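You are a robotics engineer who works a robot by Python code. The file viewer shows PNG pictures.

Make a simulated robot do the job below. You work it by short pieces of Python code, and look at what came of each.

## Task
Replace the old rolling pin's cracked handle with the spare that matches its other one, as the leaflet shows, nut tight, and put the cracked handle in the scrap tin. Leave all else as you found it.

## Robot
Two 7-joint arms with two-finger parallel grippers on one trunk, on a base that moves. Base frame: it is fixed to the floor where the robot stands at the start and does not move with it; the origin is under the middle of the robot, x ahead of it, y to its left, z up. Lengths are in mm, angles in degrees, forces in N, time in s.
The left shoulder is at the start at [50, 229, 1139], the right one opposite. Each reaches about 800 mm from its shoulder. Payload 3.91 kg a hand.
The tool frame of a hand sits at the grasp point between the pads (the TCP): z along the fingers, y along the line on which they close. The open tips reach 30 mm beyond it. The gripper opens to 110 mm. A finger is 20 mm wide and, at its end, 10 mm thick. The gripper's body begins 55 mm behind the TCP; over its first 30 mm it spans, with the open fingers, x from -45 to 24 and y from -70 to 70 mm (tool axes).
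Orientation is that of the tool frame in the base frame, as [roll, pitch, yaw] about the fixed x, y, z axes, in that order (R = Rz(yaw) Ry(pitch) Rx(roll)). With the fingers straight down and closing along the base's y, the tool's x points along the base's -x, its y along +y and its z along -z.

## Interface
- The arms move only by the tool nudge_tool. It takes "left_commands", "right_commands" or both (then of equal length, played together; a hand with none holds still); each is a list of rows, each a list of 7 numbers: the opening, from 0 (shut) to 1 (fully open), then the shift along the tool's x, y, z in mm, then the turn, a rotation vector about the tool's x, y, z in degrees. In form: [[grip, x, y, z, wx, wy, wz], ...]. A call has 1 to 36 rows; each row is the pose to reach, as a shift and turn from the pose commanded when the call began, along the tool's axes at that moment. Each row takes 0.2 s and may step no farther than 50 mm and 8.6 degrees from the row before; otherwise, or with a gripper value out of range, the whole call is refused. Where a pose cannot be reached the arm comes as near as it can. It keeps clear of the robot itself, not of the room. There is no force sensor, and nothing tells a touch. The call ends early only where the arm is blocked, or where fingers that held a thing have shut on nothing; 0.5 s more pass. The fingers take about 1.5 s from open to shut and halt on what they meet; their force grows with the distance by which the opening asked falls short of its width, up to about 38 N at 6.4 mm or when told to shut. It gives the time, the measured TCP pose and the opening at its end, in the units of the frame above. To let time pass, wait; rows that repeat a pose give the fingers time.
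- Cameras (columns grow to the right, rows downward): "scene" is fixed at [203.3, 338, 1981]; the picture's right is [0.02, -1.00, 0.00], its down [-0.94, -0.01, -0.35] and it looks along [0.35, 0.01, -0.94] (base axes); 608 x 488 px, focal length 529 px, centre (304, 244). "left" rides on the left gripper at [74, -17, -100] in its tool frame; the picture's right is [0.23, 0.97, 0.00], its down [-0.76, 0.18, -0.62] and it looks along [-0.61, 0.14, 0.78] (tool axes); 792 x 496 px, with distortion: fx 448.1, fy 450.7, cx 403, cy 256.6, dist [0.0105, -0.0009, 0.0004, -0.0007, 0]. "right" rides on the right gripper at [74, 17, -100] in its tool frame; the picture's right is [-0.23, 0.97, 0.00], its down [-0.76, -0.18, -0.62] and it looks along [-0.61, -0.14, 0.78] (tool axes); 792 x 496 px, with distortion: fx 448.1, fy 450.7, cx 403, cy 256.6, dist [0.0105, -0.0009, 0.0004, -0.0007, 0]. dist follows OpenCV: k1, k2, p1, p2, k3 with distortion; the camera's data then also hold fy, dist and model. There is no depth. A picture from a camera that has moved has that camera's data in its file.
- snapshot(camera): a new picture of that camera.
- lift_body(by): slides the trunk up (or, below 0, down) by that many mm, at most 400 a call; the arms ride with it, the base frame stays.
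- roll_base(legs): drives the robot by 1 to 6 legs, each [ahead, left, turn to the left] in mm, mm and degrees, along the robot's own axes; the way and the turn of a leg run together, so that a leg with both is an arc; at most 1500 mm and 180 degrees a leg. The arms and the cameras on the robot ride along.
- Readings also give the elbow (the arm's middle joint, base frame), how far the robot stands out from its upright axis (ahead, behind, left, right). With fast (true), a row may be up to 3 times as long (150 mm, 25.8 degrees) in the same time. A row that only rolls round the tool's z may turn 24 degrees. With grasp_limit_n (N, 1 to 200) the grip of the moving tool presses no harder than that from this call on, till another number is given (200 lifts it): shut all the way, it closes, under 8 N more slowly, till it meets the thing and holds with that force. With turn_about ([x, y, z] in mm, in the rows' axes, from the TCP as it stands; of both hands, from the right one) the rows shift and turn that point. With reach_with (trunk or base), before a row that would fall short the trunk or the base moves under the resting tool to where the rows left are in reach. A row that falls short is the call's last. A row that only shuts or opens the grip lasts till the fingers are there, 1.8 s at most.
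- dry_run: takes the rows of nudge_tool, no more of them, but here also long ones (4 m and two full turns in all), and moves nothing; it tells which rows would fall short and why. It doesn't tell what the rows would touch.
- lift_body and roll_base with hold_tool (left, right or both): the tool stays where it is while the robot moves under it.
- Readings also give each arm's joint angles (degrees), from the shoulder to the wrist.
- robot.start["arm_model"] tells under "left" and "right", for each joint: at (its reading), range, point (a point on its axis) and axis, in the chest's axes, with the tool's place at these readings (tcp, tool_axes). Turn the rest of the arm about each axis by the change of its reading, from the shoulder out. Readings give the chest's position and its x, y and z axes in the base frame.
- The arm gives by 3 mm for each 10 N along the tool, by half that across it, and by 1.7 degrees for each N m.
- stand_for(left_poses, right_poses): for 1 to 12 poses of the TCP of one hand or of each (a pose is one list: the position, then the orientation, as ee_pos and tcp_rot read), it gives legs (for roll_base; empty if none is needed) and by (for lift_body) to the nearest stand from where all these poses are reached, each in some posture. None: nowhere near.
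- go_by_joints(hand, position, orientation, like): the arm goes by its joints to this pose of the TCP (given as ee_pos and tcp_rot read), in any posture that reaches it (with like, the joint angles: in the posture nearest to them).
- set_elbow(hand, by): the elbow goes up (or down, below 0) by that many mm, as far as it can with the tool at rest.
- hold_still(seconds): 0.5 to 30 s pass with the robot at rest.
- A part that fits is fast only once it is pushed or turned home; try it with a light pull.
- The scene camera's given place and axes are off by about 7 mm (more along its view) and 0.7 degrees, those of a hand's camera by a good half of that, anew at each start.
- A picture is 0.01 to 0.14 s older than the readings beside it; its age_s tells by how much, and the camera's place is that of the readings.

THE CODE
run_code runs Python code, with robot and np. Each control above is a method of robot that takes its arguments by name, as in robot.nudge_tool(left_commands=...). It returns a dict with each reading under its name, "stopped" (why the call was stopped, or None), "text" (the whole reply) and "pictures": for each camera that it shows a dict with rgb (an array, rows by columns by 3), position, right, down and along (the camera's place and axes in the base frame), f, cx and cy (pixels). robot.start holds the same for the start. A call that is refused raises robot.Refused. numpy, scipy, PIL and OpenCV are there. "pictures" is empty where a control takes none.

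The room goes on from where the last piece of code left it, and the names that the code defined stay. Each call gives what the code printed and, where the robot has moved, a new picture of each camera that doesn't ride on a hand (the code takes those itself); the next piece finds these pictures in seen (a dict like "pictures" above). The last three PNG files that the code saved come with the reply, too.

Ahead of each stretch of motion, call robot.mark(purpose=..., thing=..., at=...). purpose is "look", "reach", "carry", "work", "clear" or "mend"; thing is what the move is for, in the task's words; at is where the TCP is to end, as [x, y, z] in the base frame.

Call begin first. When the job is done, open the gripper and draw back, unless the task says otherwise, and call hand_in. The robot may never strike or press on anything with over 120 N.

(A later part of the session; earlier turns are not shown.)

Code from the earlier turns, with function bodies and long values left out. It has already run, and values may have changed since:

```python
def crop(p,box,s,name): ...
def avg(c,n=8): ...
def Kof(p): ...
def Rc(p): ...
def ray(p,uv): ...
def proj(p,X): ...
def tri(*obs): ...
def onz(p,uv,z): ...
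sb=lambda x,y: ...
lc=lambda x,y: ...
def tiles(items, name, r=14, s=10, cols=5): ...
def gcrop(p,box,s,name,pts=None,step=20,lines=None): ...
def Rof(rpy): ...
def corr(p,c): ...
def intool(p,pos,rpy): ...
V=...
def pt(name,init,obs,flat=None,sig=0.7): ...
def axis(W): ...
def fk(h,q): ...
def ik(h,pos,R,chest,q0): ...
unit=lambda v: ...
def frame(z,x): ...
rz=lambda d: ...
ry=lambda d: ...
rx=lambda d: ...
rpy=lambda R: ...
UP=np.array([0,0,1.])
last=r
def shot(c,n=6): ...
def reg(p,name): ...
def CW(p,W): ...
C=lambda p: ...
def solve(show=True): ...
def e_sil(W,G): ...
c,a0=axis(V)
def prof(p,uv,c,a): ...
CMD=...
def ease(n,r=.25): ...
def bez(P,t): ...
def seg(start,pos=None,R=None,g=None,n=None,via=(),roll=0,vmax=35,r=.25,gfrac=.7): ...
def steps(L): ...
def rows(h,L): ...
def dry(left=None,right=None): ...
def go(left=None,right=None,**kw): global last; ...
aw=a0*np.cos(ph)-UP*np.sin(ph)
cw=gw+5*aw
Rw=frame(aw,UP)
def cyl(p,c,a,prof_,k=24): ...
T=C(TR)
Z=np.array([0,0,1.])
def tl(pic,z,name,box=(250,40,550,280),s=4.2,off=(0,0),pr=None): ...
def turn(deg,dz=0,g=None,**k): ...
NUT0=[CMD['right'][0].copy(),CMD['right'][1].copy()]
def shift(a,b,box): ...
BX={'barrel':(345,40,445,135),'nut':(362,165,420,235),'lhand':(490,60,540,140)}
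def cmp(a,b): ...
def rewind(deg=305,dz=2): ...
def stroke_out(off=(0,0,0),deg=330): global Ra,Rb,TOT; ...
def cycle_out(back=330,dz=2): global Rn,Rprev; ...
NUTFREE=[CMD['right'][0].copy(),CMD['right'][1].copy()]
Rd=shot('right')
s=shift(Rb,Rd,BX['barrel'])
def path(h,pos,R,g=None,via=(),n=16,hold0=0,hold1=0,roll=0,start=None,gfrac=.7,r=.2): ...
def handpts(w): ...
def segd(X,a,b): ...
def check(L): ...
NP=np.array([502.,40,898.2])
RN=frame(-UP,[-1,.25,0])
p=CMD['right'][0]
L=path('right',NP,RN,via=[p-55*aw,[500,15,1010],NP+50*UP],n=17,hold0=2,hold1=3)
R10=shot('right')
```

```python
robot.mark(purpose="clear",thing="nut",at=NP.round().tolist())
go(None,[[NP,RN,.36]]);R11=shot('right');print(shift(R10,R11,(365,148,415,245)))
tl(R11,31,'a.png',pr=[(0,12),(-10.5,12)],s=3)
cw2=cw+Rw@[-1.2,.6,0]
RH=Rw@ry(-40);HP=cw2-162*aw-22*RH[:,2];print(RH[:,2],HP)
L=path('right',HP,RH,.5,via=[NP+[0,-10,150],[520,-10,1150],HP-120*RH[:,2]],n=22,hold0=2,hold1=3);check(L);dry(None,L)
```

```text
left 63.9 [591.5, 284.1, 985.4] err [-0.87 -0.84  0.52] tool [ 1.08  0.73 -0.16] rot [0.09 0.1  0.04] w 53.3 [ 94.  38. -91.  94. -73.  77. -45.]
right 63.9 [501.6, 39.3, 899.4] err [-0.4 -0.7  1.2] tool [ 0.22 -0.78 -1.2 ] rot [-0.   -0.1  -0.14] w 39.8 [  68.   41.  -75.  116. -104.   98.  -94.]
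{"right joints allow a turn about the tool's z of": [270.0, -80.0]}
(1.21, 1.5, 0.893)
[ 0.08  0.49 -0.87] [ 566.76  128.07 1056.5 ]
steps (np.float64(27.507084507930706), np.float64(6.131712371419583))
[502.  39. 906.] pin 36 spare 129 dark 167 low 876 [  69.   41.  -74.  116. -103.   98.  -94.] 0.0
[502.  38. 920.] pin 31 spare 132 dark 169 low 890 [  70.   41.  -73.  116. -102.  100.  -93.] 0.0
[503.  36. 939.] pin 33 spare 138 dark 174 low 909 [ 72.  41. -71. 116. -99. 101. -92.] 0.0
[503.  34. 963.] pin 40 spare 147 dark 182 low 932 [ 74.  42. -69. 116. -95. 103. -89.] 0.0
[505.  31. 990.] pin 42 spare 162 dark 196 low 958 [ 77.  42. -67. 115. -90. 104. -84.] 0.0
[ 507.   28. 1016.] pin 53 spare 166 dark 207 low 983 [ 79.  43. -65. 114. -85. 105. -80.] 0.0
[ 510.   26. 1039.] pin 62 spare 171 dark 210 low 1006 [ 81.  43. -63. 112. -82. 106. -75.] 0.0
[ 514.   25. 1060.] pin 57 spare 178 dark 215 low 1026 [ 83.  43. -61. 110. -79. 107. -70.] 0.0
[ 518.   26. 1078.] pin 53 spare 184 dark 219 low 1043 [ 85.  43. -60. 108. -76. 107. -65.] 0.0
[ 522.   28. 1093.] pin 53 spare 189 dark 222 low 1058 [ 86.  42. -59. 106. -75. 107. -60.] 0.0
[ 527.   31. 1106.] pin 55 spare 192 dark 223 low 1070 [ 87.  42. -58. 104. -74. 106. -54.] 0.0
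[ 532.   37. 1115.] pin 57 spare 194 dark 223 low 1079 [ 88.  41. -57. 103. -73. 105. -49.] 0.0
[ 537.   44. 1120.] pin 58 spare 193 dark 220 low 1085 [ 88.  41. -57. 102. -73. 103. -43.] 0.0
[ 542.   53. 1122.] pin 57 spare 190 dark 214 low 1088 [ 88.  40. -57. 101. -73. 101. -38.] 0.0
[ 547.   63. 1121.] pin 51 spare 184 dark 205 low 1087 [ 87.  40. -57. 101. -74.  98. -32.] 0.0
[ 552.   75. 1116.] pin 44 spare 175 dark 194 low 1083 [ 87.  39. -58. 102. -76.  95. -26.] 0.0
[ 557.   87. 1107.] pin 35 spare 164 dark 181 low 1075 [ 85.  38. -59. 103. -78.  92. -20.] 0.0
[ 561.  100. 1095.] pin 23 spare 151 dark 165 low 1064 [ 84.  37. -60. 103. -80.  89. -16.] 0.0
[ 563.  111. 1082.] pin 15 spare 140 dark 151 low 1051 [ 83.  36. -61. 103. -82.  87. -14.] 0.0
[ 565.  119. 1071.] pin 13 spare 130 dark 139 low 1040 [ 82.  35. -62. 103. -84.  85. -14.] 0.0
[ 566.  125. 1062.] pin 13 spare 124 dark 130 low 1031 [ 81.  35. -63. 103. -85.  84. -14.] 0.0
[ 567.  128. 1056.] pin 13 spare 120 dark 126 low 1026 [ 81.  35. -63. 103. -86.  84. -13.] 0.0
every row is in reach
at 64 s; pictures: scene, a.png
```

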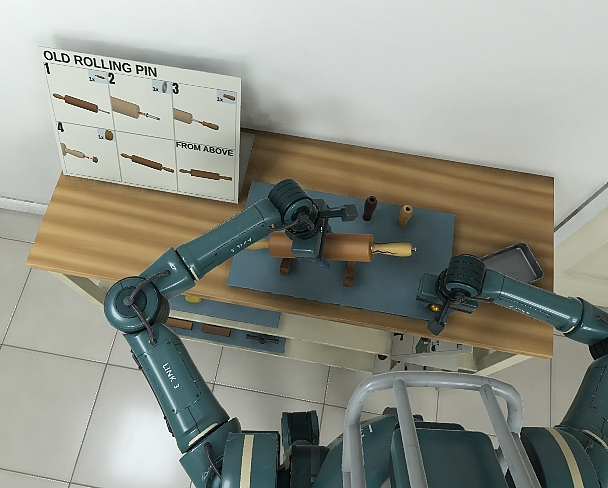

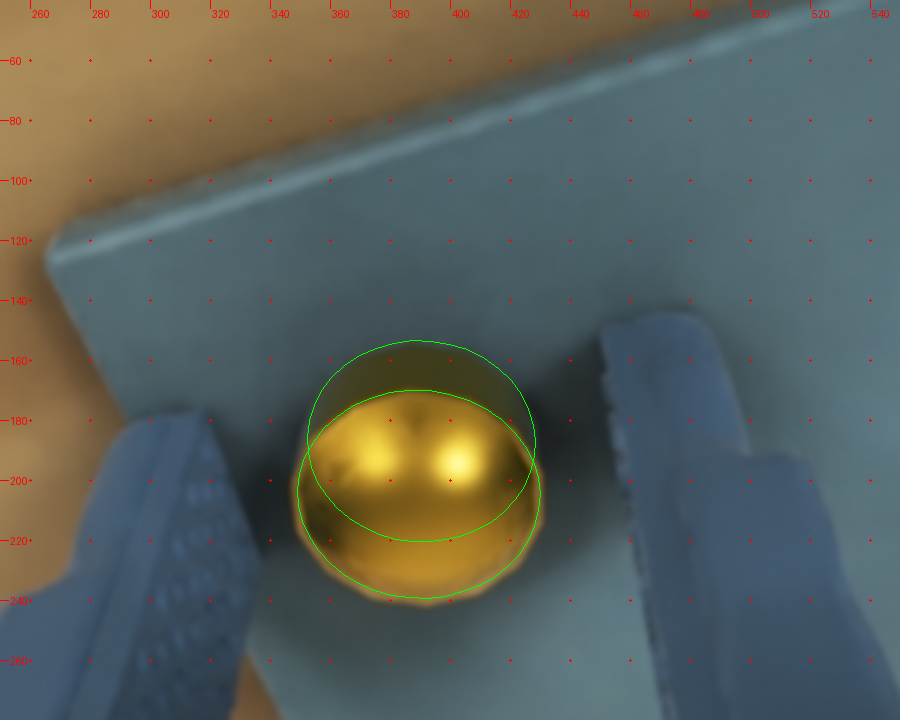

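```python
L=path('right',HP,RH,.5,via=[NP+[0,-8,140],[522,10,1130],HP-90*RH[:,2]],n=19,hold0=2,hold1=3)
print(min(segd(p+handpts(110*g)@R.T,cw-100*aw,cw-180*aw)-14 for p,R,g in L))
robot.mark(purpose="reach",thing="cracked handle",at=HP.round().tolist())
go(None,L);R12=shot('right')
HPRO=[(-105,27.2),(-111.6,10.9),(-162,13.7),(-176,13),(-182.5,9.5)]
gcrop(R12,(220,0,580,320),3.3,'a.png',lines=cyl(C(R12),cw2,aw,HPRO,40))
```

```text
steps (np.float64(28.584025204388492), np.float64(7.415542326508621))
12.9244423007376
left 68.1 [591.5, 284.0, 985.2] err [-0.87 -0.94  0.32] tool [1.11 0.71 0.06] rot [0.09 0.1  0.04] w 53.3 [ 94.  38. -91.  94. -73.  76. -45.]
right 68.1 [567.4, 127.7, 1055.4] err [ 0.64 -0.37 -1.1 ] tool [-0.78  0.69  0.82] rot [ 0.08 -0.2  -0.31] w 55.7 [ 84.  36. -67. 104. -83.  81. -14.]
{"right joints allow a turn about the tool's z of": [190.0, -150.0]}
at 68 s; pictures: scene, a.png
```

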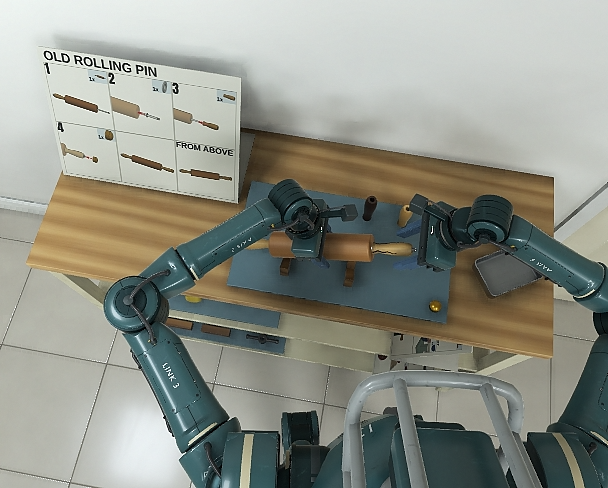

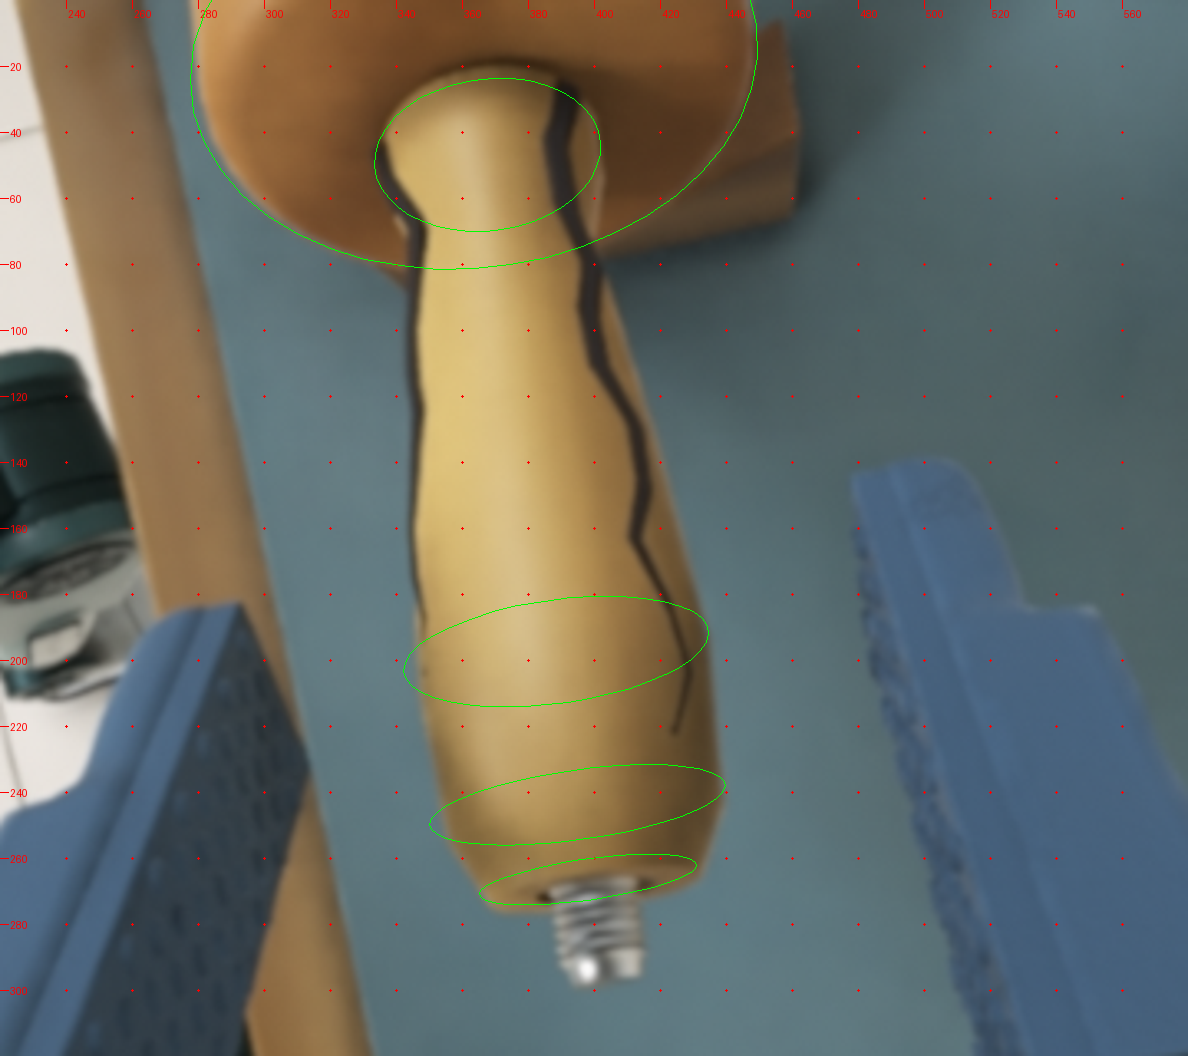

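```python
X=onz(T,(390.3,197.5),22);print(X)
print('tip',prof(C(R12),(403.5,297),cw2,aw),'handle end',prof(C(R12),(400,269.5),cw2,aw))
p=HP+RH[:,1]*X[1]
go(None,[[p,RH,.42],[p,RH,0]]);R13=shot('right');La=shot('left')
robot.mark(purpose="work",thing="cracked handle",at=(p-100*aw).round().tolist())
go(None,seg(CMD['right'],p-15*aw,n=4));R14=shot('right');Lb=shot('left');print('left follows',shift(La,Lb,(335,5,362,70)))
HP1=p
gcrop(R14,(220,0,580,320),3.3,'a.png')
```

```text
[ 2.16  0.67 22.  ]
tip (np.float64(-191.2), np.float64(0.3)) handle end (np.float64(-183.3), np.float64(0.4))
left 69.3 [591.7, 284.3, 985.3] err [-0.67 -0.64  0.42] tool [ 0.83  0.56 -0.15] rot [ 0.12 -0.   -0.05] w 53.3 [ 94.  38. -91.  94. -73.  76. -45.]
right 69.3 [566.9, 127.0, 1056.3] err [-0.52 -0.96 -0.2 ] tool [-1.   -0.36 -0.34] rot [ 0.18 -0.2  -0.31] w 24.5 [ 84.  36. -67. 103. -83.  81. -14.]
{"right joints allow a turn about the tool's z of": [190.0, -150.0]}
left 70.5 [591.6, 284.0, 985.6] err [-0.77 -0.94  0.72] tool [ 1.23  0.62 -0.32] rot [ 0.12  0.1  -0.05] w 53.3 [ 94.  38. -91.  94. -73.  76. -45.]
right 70.5 [564.6, 113.2, 1061.6] err [-0.6  -0.84 -0.03] tool [-0.82 -0.46 -0.44] rot [ 0.28 -0.3  -0.31] w 24.2 [ 84.  38. -66. 104. -82.  82. -15.]
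{"right joints allow a turn about the tool's z of": [190.0, -150.0]}
left follows (-0.26, 1.33, 0.99)
at 71 s; pictures: scene, a.png
```

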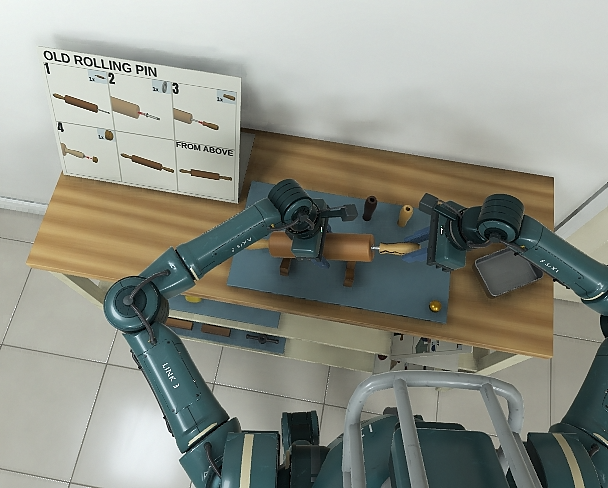

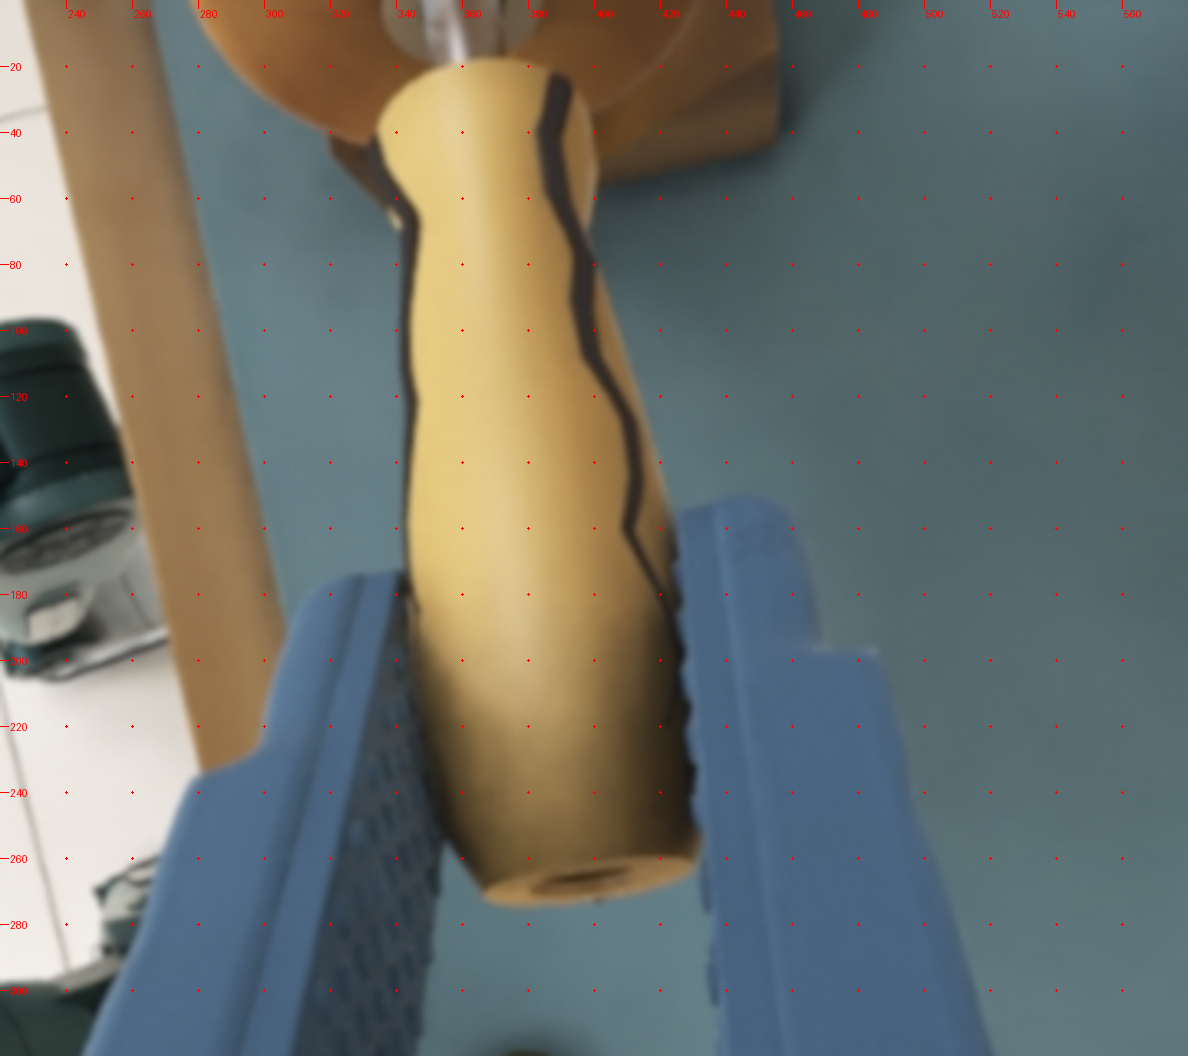

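```python
go(None,seg(CMD['right'],HP1-97*aw,n=9));R15=shot('right');S15=shot('scene')
gcrop(R15,(220,0,580,320),3,'a.png');gcrop(S15,(340,215,470,285),8,'b.png')
tc=np.mean([V['tin%d'%i] for i in(1,2,3,4)],0);td=unit((V['tin1']+V['tin2']-V['tin3']-V['tin4'])*[1,1,0]);print(tc,td)
d=unit(td+[.08,0,0]);RT=frame(d,UP)@ry(-42);G_=np.r_[(tc-7*td)[:2],884.5];TP=G_-RT@[2.2,0,22]
p=CMD['right'][0]
L=path('right',TP,RT,via=[p-60*aw,TP+[0,0,150],TP+50*UP],n=14,hold0=1,hold1=3);check(L);dry(None,L)
```

```text
left 72.8 [591.6, 284.1, 985.6] err [-0.77 -0.84  0.72] tool [ 1.14  0.63 -0.36] rot [0.09 0.1  0.04] w 53.3 [ 94.  38. -91.  94. -73.  76. -45.]
right 72.8 [553.8, 38.1, 1088.9] err [ 0.73  0.15 -0.78] tool [-0.16  0.7   0.8 ] rot [ 0.28 -0.3  -0.31] w 24.2 [ 84.  50. -61. 107. -75.  87. -22.]
{"right joints allow a turn about the tool's z of": [200.0, -150.0]}
[ 585.53 -123.63  889.41] [-0.38  0.92  0.  ]
steps (np.float64(31.108641137917722), np.float64(3.790409595818001))
[ 552.   32. 1091.] pin 59 spare 175 dark 208 low 1060 [ 84.  50. -61. 107. -74.  87. -22.] 0.0
[ 552.   19. 1093.] pin 72 spare 181 dark 217 low 1062 [ 84.  52. -60. 106. -72.  87. -26.] 0.0
[ 554.   -3. 1091.] pin 92 spare 187 dark 228 low 1060 [ 83.  55. -60. 104. -69.  87. -33.] 0.0
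[ 559.  -30. 1083.] pin 116 spare 191 dark 240 low 1053 [ 81.  58. -60. 101. -65.  88. -42.] 0.0
[ 566.  -57. 1070.] pin 140 spare 195 dark 251 low 1040 [ 79.  61. -61.  97. -62.  89. -52.] 0.0
[ 572.  -82. 1053.] pin 164 spare 199 dark 262 low 1023 [ 77.  62. -62.  91. -60.  90. -61.] 0.0
[ 579. -103. 1031.] pin 187 spare 203 dark 271 low 1002 [ 75.  62. -63.  86. -58.  92. -70.] 0.0
[ 584. -120. 1008.] pin 207 spare 207 dark 279 low 979 [ 73.  61. -65.  80. -57.  93. -79.] 0.0
[ 589. -133.  983.] pin 224 spare 210 dark 285 low 954 [ 72.  60. -66.  74. -56.  95. -87.] 0.0
[ 592. -141.  958.] pin 239 spare 213 dark 291 low 930 [ 70.  58. -67.  69. -55.  97. -95.] 0.0
[ 593. -145.  934.] pin 249 spare 216 dark 294 low 906 [ 68.  56. -69.  65. -55.  97. -99.] 0.0
[ 594. -147.  914.] pin 250 spare 217 dark 295 low 887 [  67.   55.  -69.   63.  -55.   95. -102.] 0.0
[ 594. -147.  903.] pin 250 spare 217 dark 295 low 875 [  66.   55.  -70.   62.  -55.   95. -103.] 0.0
[ 594. -147.  898.] pin 251 spare 217 dark 295 low 870 [  65.   54.  -70.   62.  -55.   94. -104.] 0.0
every row is in reach
at 73 s; pictures: scene, a.png, b.png
```

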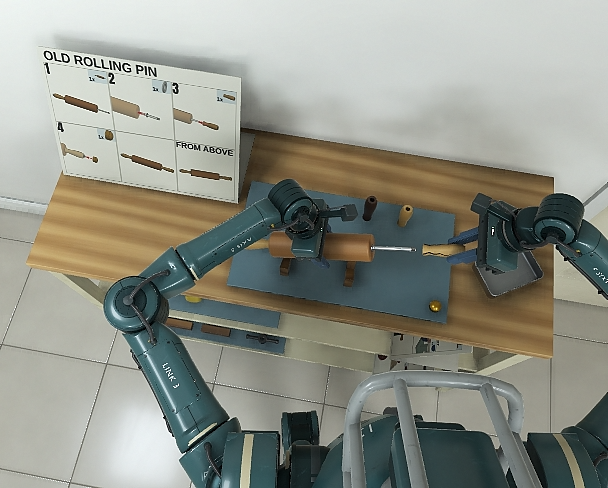

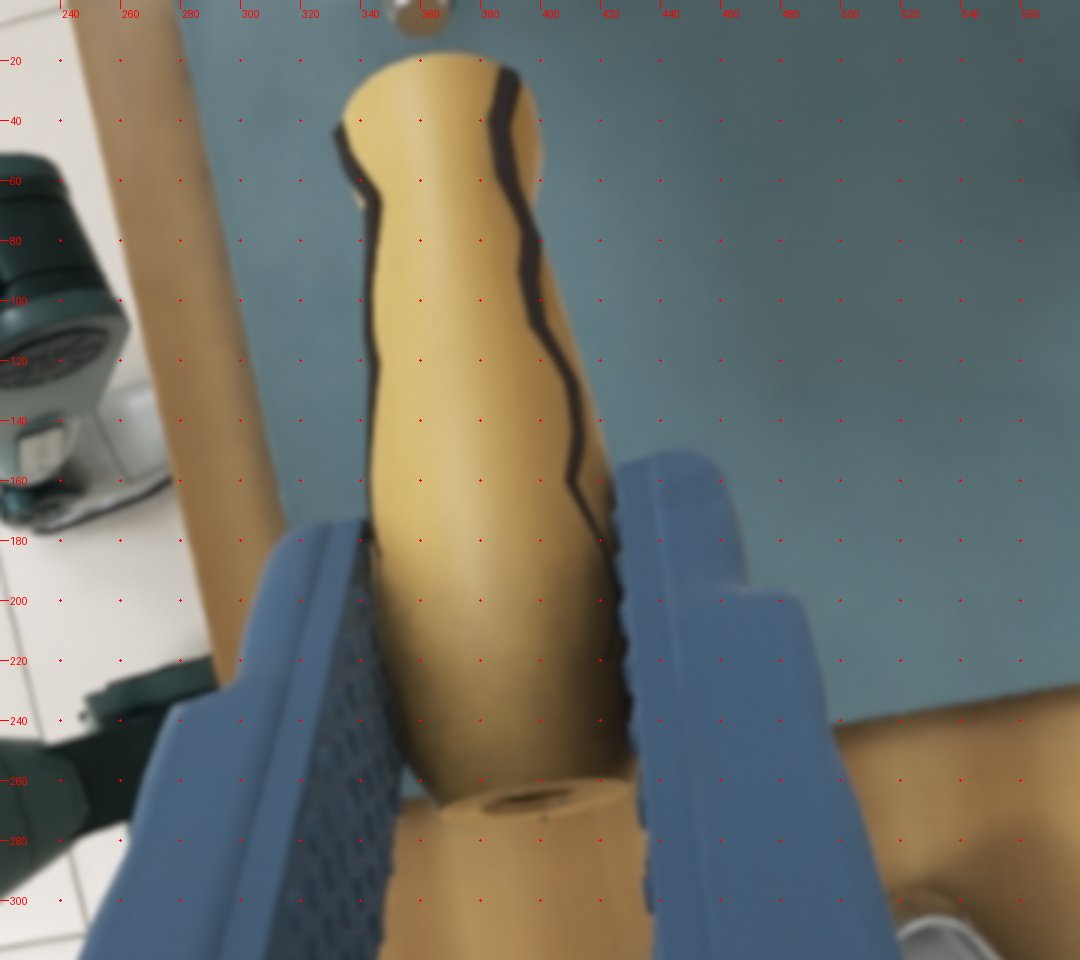

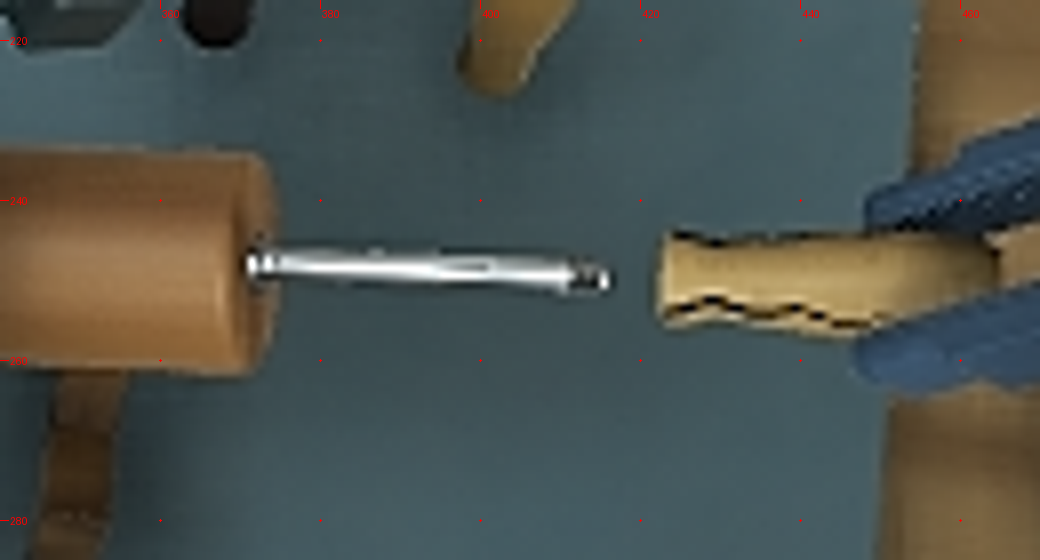

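```python
robot.mark(purpose="carry",thing="cracked handle",at=TP.round().tolist())
go(None,L);R16=shot('right');gcrop(R16,(0,0,792,496),1.6,'a.png',step=50,pts=proj(C(R16),[V['tin%d'%i] for i in(1,2,3,4)]))
print(shift(R15,R16,(340,25,400,120)))
```

```text
left 75.9 [591.5, 284.0, 985.6] err [-0.87 -0.94  0.72] tool [ 1.24  0.71 -0.32] rot [0.09 0.1  0.04] w 53.3 [ 94.  38. -91.  94. -73.  76. -45.]
right 75.9 [593.8, -148.6, 898.4] err [ 0.   -1.58  0.81] tool [-0.4  -0.49 -1.66] rot [-0.12 -0.    0.02] w 24.2 [  59.   53.  -58.   62.  -62.   98. -101.]
{"right joints allow a turn about the tool's z of": [280.0, -70.0]}
(0.38, 0.28, 0.972)
at 76 s; pictures: scene, a.png
```

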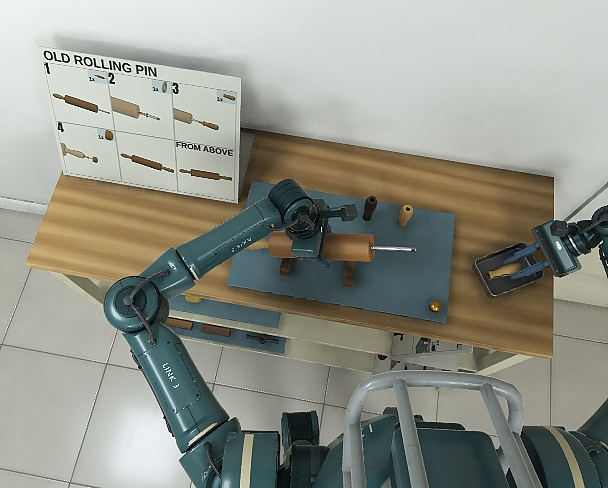

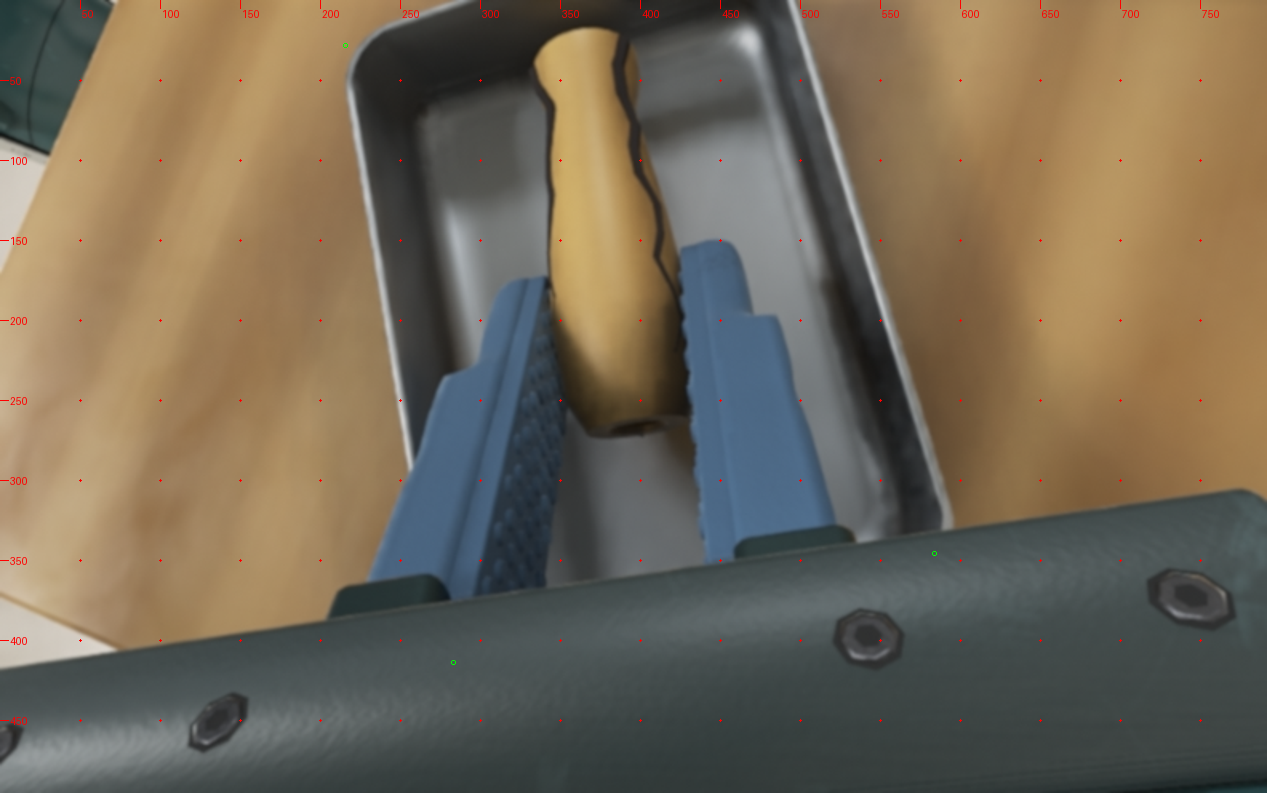

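```python
p=TP-2.5*UP
robot.mark(purpose="clear",thing="cracked handle",at=p.round().tolist())
go(None,[[p,RT,0],[p,RT,.36]]);R17=shot('right');gcrop(R17,(150,0,650,400),1.6,'a.png',step=50)
RS=frame(-UP,a0);SP=np.r_[V['spt'][:2],940.]
L=path('right',SP+50*UP,RS,.48,via=[p+[5,-15,110],[670,10,1050]],n=15,hold0=1,hold1=1);check(L);dry(None,L)
robot.mark(purpose="reach",thing="light spare handle",at=SP.round().tolist())
go(None,L);R18=shot('right')
HP_=[(0,9.5),(6.5,13),(21,13.7),(71,10.9),(75.5,10.3)]
gcrop(R18,(250,0,550,260),4,'b.png',lines=cyl(C(R18),V['spt'],-UP,[(0,4.75)]+HP_,40),pts=proj(C(R18),[V['spt'],V['dkt']]))
```

```text
left 77.0 [591.5, 284.0, 985.6] err [-0.87 -0.94  0.72] tool [ 1.24  0.71 -0.32] rot [0.09 0.1  0.04] w 53.3 [ 94.  38. -91.  94. -73.  76. -45.]
right 77.0 [593.6, -148.1, 894.4] err [-0.2  -1.08 -0.69] tool [-1.15 -0.52 -0.26] rot [-0.1   0.    0.09] w 39.1 [  59.   53.  -58.   62.  -62.   98. -102.]
{"right joints allow a turn about the tool's z of": [280.0, -70.0]}
steps (np.float64(30.084094778677905), np.float64(4.921102469130016))
[ 594. -148.  903.] pin 251 spare 212 dark 291 low 875 [  59.   53.  -57.   62.  -62.   99. -101.] 0.0
[ 596. -148.  917.] pin 248 spare 211 dark 290 low 888 [ 60.  53. -57.  64. -63.  99. -98.] 0.0
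[ 599. -144.  936.] pin 240 spare 207 dark 286 low 907 [ 62.  54. -56.  68. -65.  99. -92.] 0.0
[ 605. -133.  957.] pin 227 spare 197 dark 276 low 926 [ 65.  54. -55.  72. -69.  99. -85.] 0.0
[ 613. -118.  975.] pin 207 spare 183 dark 261 low 943 [ 67.  52. -55.  74. -73.  99. -78.] 0.0
[622. -98. 990.] pin 186 spare 166 dark 243 low 957 [ 70.  50. -55.  76. -77. 100. -70.] 0.0
[ 632.  -75. 1002.] pin 164 spare 147 dark 222 low 968 [ 72.  46. -55.  77. -82. 101. -64.] 0.0
[ 643.  -50. 1010.] pin 145 spare 127 dark 199 low 977 [ 75.  41. -56.  77. -86. 102. -58.] 0.0
[ 653.  -22. 1015.] pin 129 spare 106 dark 175 low 982 [ 77.  36. -57.  76. -91. 103. -52.] 0.0
[ 664.    6. 1017.] pin 105 spare 85 dark 151 low 984 [ 79.  30. -59.  73. -96. 104. -48.] 0.0
[ 674.   34. 1015.] pin 81 spare 64 dark 126 low 982 [  81.   24.  -61.   69. -100.  105.  -44.] 0.0
[ 684.   61. 1009.] pin 66 spare 46 dark 101 low 977 [  82.   18.  -62.   64. -105.  106.  -41.] 0.0
[ 691.   81. 1001.] pin 63 spare 34 dark 82 low 970 [  82.   13.  -64.   60. -108.  106.  -39.] 0.0
[695.  95. 994.] pin 64 spare 29 dark 69 low 964 [  83.   10.  -65.   57. -110.  105.  -39.] 0.0
[697. 101. 990.] pin 65 spare 27 dark 62 low 960 [  83.    9.  -65.   55. -110.  105.  -39.] 0.0
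every row is in reach
left 80.5 [591.6, 284.0, 985.6] err [-0.77 -0.94  0.72] tool [ 1.23  0.62 -0.32] rot [0.09 0.1  0.04] w 53.3 [ 94.  38. -91.  94. -73.  77. -45.]
right 80.5 [697.2, 101.1, 988.8] err [ 0.24  0.15 -1.2 ] tool [0.18 0.22 1.2 ] rot [ 0.1  -0.1   0.04] w 51.6 [ 89.  11. -79.  55. -97.  98. -37.]
{"right joints allow a turn about the tool's z of": [210.0, -130.0]}
at 81 s; pictures: scene, a.png, b.png
```

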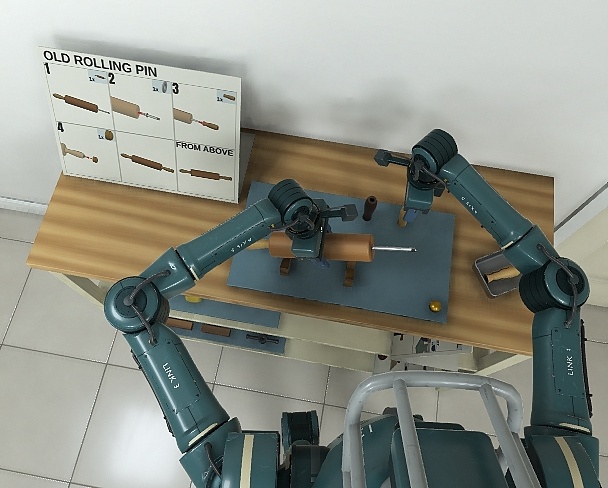

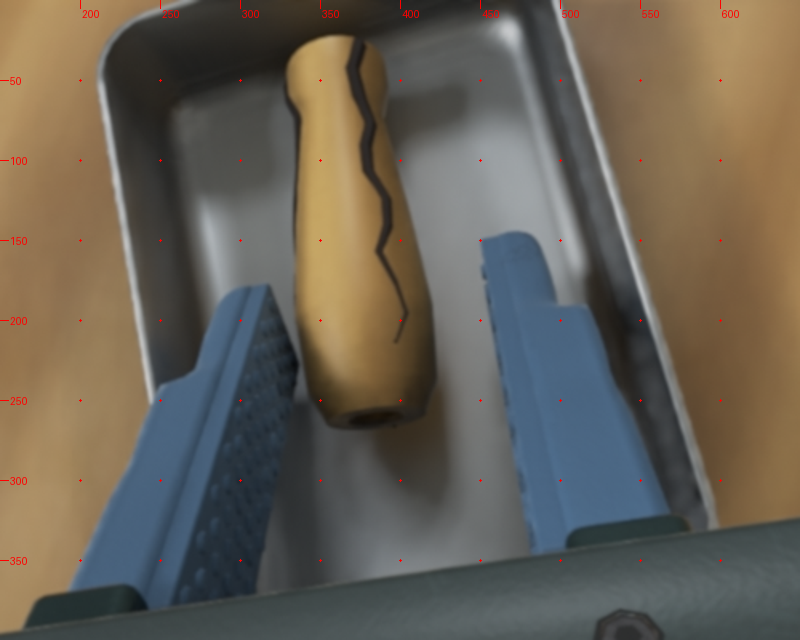

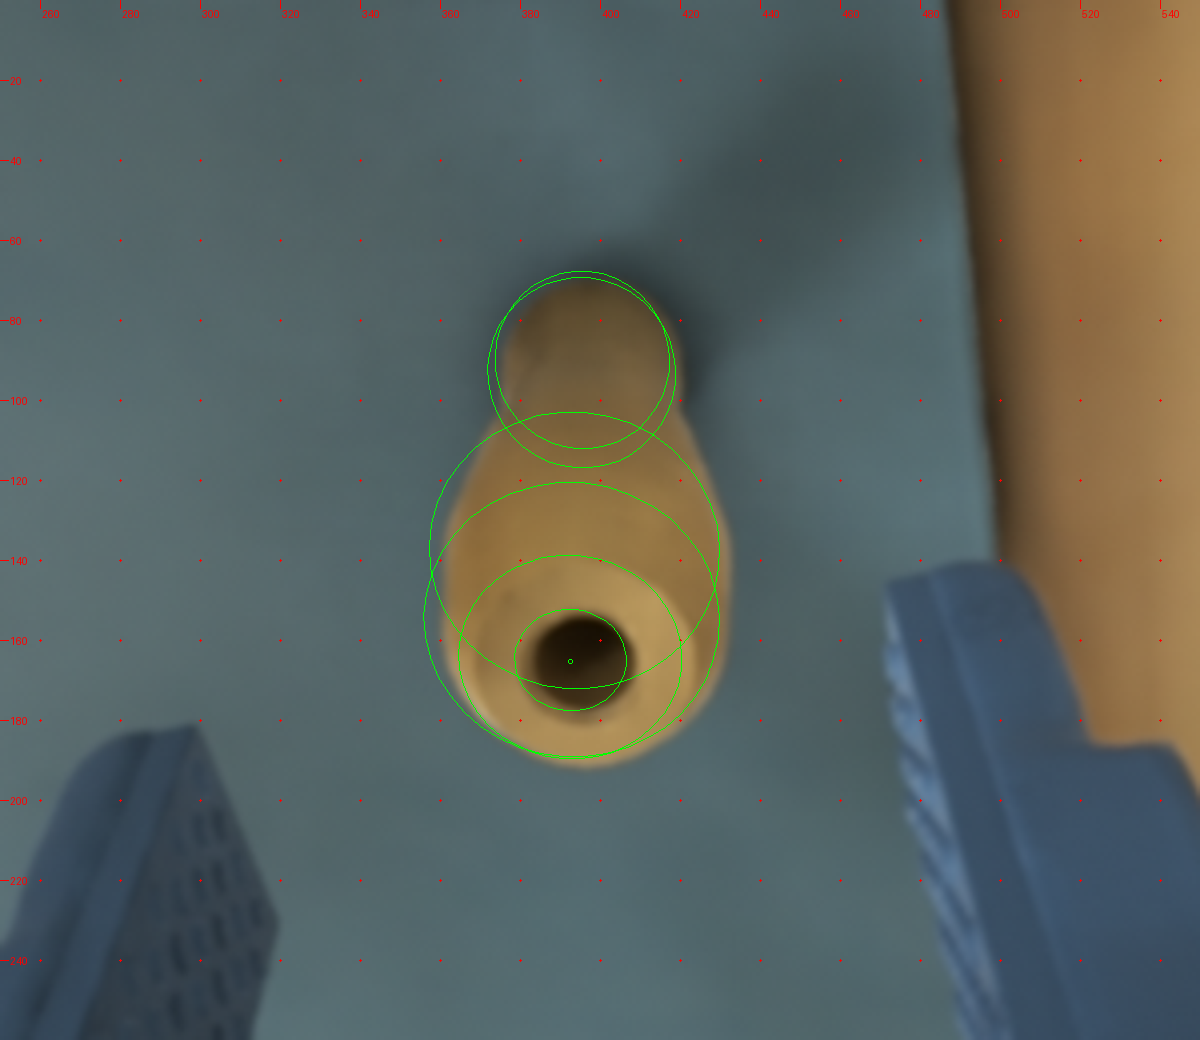

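```python
X=onz(T,(395.7,166.3),45.3);print(X)
p=SP+RS@[X[0],X[1],0]
go(None,seg(CMD['right'],p,None,.36,n=6));R19=shot('right')
HP_=[(0,4.75),(0,9.4),(6.5,12.3),(21,13.6),(71,10.6),(75.5,10.2)]
tl(R19,-4.5,'a.png',box=(270,80,520,310),s=4.6,pr=HP_)
```

```text
[ 0.16  1.56 45.3 ]
left 82.1 [591.6, 284.1, 985.6] err [-0.77 -0.84  0.72] tool [ 1.14  0.63 -0.36] rot [0.09 0.1  0.04] w 53.3 [ 94.  38. -91.  94. -73.  77. -45.]
right 82.1 [698.7, 100.8, 941.0] err [ 0.18 -0.07  1.  ] tool [-0.04  0.19 -1.  ] rot [ 0.1  -0.1   0.04] w 39.6 [ 85.  11. -81.  55. -99.  94. -38.]
{"right joints allow a turn about the tool's z of": [210.0, -130.0]}
at 82 s; pictures: scene, a.png
```

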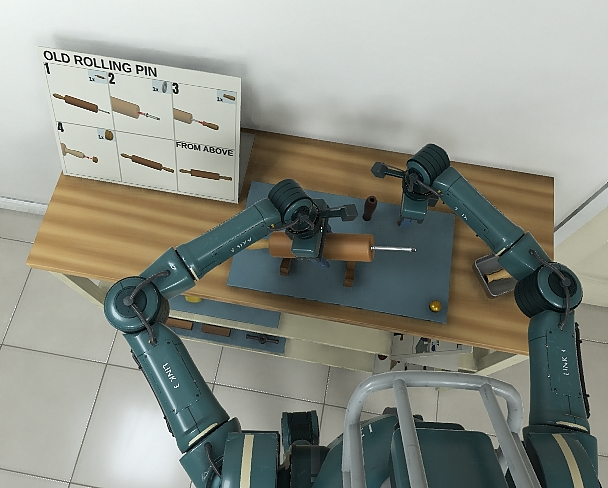

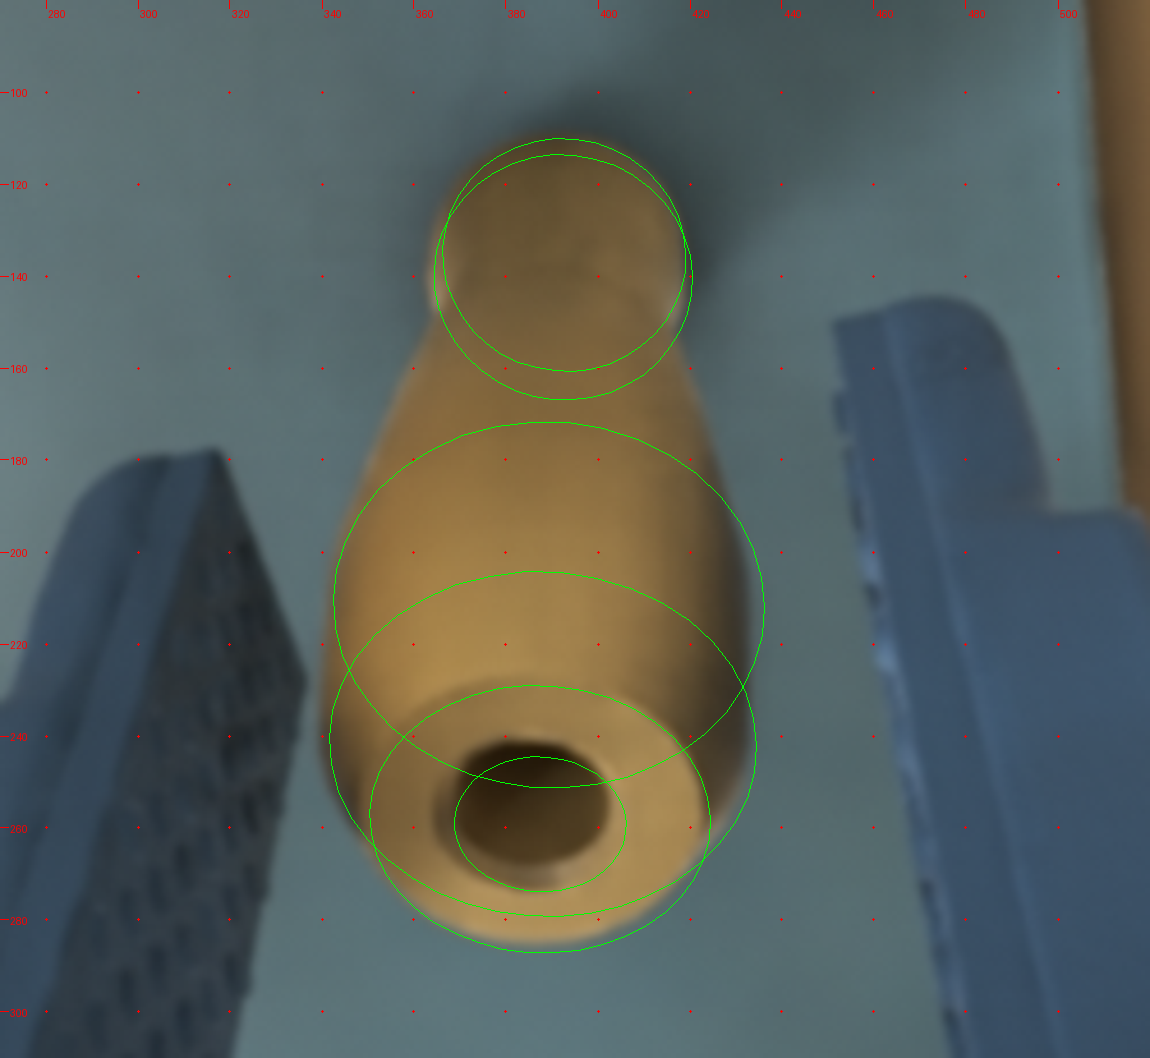

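```python
p=CMD['right'][0]
go(None,[[p,RS,0]]);R20=shot('right');print(shift(R19,R20,(355,230,415,280)),shift(R19,R20,(358,102,425,150)))
PI=cw2-302.5*aw
L=path('right',PI,Rw,via=[p+[0,-5,110],PI+[90,-30,25]],n=15,hold0=1,hold1=1)
for a,R,g in L:
    nk=a+71.5*R[:,2];print(a.round(),nk.round(),round(segd(np.array([nk,a]),cw-100*aw,cw-191*aw)),round(segd(np.array([nk,a]),V['dkt'],V['dkt']-90*UP)))
dry(None,L)
tl(R20,-4.5,'a.png',box=(270,80,520,310),s=3.6,pr=HP_)
```

```text
left 82.9 [591.5, 284.0, 985.6] err [-0.87 -0.94  0.72] tool [ 1.24  0.71 -0.32] rot [0.09 0.1  0.04] w 53.3 [ 94.  38. -91.  94. -73.  77. -45.]
right 82.9 [698.2, 101.1, 939.7] err [-0.32  0.23 -0.3 ] tool [ 0.18 -0.35  0.3 ] rot [ 0.1  -0.1   0.04] w 24.6 [ 85.  11. -81.  55. -99.  94. -38.]
{"right joints allow a turn about the tool's z of": [210.0, -130.0]}
(1.68, 0.7, 0.943) (1.95, -0.01, 0.966)
steps (np.float64(24.520257512062415), np.float64(6.284530386740339))
[698. 100. 948.] [698. 100. 876.] 163 80
[698.  98. 962.] [698. 101. 890.] 156 80
[695.  93. 982.] [697. 102. 911.] 147 79
[ 690.   85. 1004.] [693. 100. 934.] 137 81
[ 683.   74. 1024.] [687.  97. 956.] 128 86
[ 674.   61. 1042.] [679.  92. 977.] 122 95
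[ 663.   48. 1057.] [669.  85. 996.] 119 110
[ 650.   35. 1069.] [ 657.   79. 1013.] 105 126
[ 636.   24. 1079.] [ 643.   73. 1028.] 91 144
[ 619.   14. 1086.] [ 628.   69. 1041.] 78 161
[ 601.    7. 1090.] [ 611.   66. 1051.] 66 177
[ 582.    4. 1091.] [ 592.   67. 1059.] 55 191
[ 566.    4. 1089.] [ 576.   70. 1062.] 47 202
[ 554.    7. 1087.] [ 564.   73. 1063.] 42 208
[ 548.    9. 1086.] [ 558.   75. 1061.] 40 211
every row is in reach
at 83 s; pictures: scene, a.png
```

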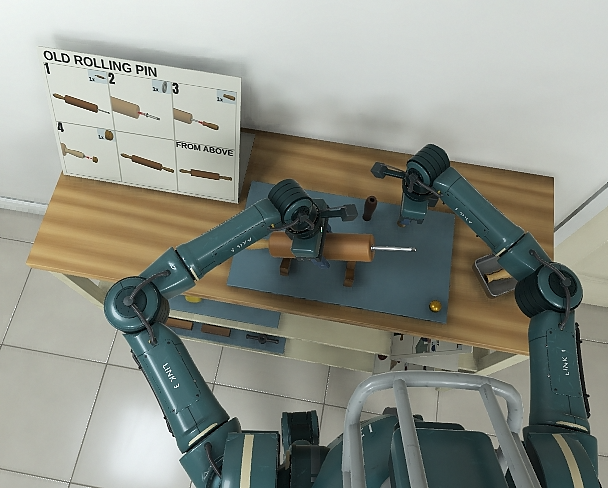

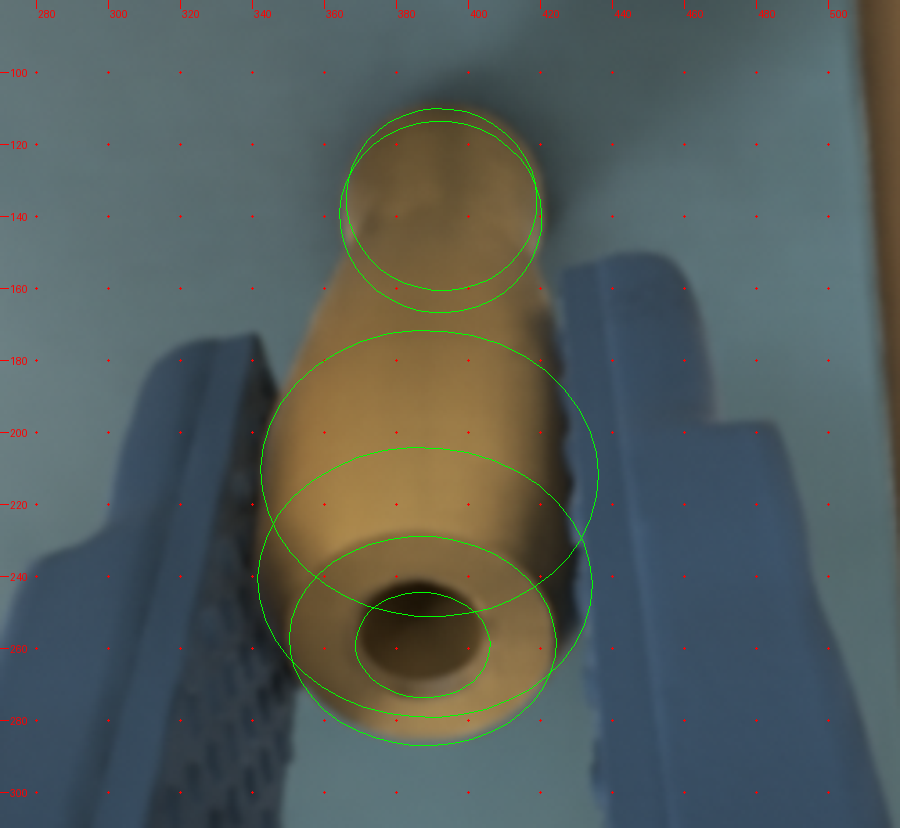

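```python
robot.mark(purpose="carry",thing="light spare handle",at=PI.round().tolist())
go(None,L);R21=shot('right',10);S21=shot('scene',10)
print(shift(R20,R21,(355,230,415,280)))
ROD=[(0,3.1),(2,4),(84.5,4),(84.5,8),(86,27.2)]
ln=cyl(T,np.array([0,0,-4.5]),Z,HP_,40)+cyl(T,np.array([0,0,111.5]),Z,ROD,40)
gcrop(R21,(320,0,470,170),6.5,'a.png',lines=ln,step=10);gcrop(R21,(320,0,470,170),6.5,'b.png',step=10);gcrop(S21,(360,225,490,275),10,'c.png',step=10)
```

```text
left 86.3 [591.6, 284.1, 985.5] err [-0.77 -0.84  0.62] tool [ 1.1   0.63 -0.26] rot [ 0.12  0.1  -0.05] w 53.3 [ 94.  38. -91.  94. -73.  77. -45.]
right 86.3 [548.3, 8.4, 1085.7] err [ 0.59 -0.15  0.2 ] tool [ 0.17  0.61 -0.12] rot [ 0.36 -0.1   0.02] w 24.6 [ 49.  64. -38. 111. -51.  58. -50.]
{"right joints allow a turn about the tool's z of": [240.0, -130.0]}
(3.2, 1.76, 0.691)
at 86 s; pictures: scene, a.png, b.png, c.png
```

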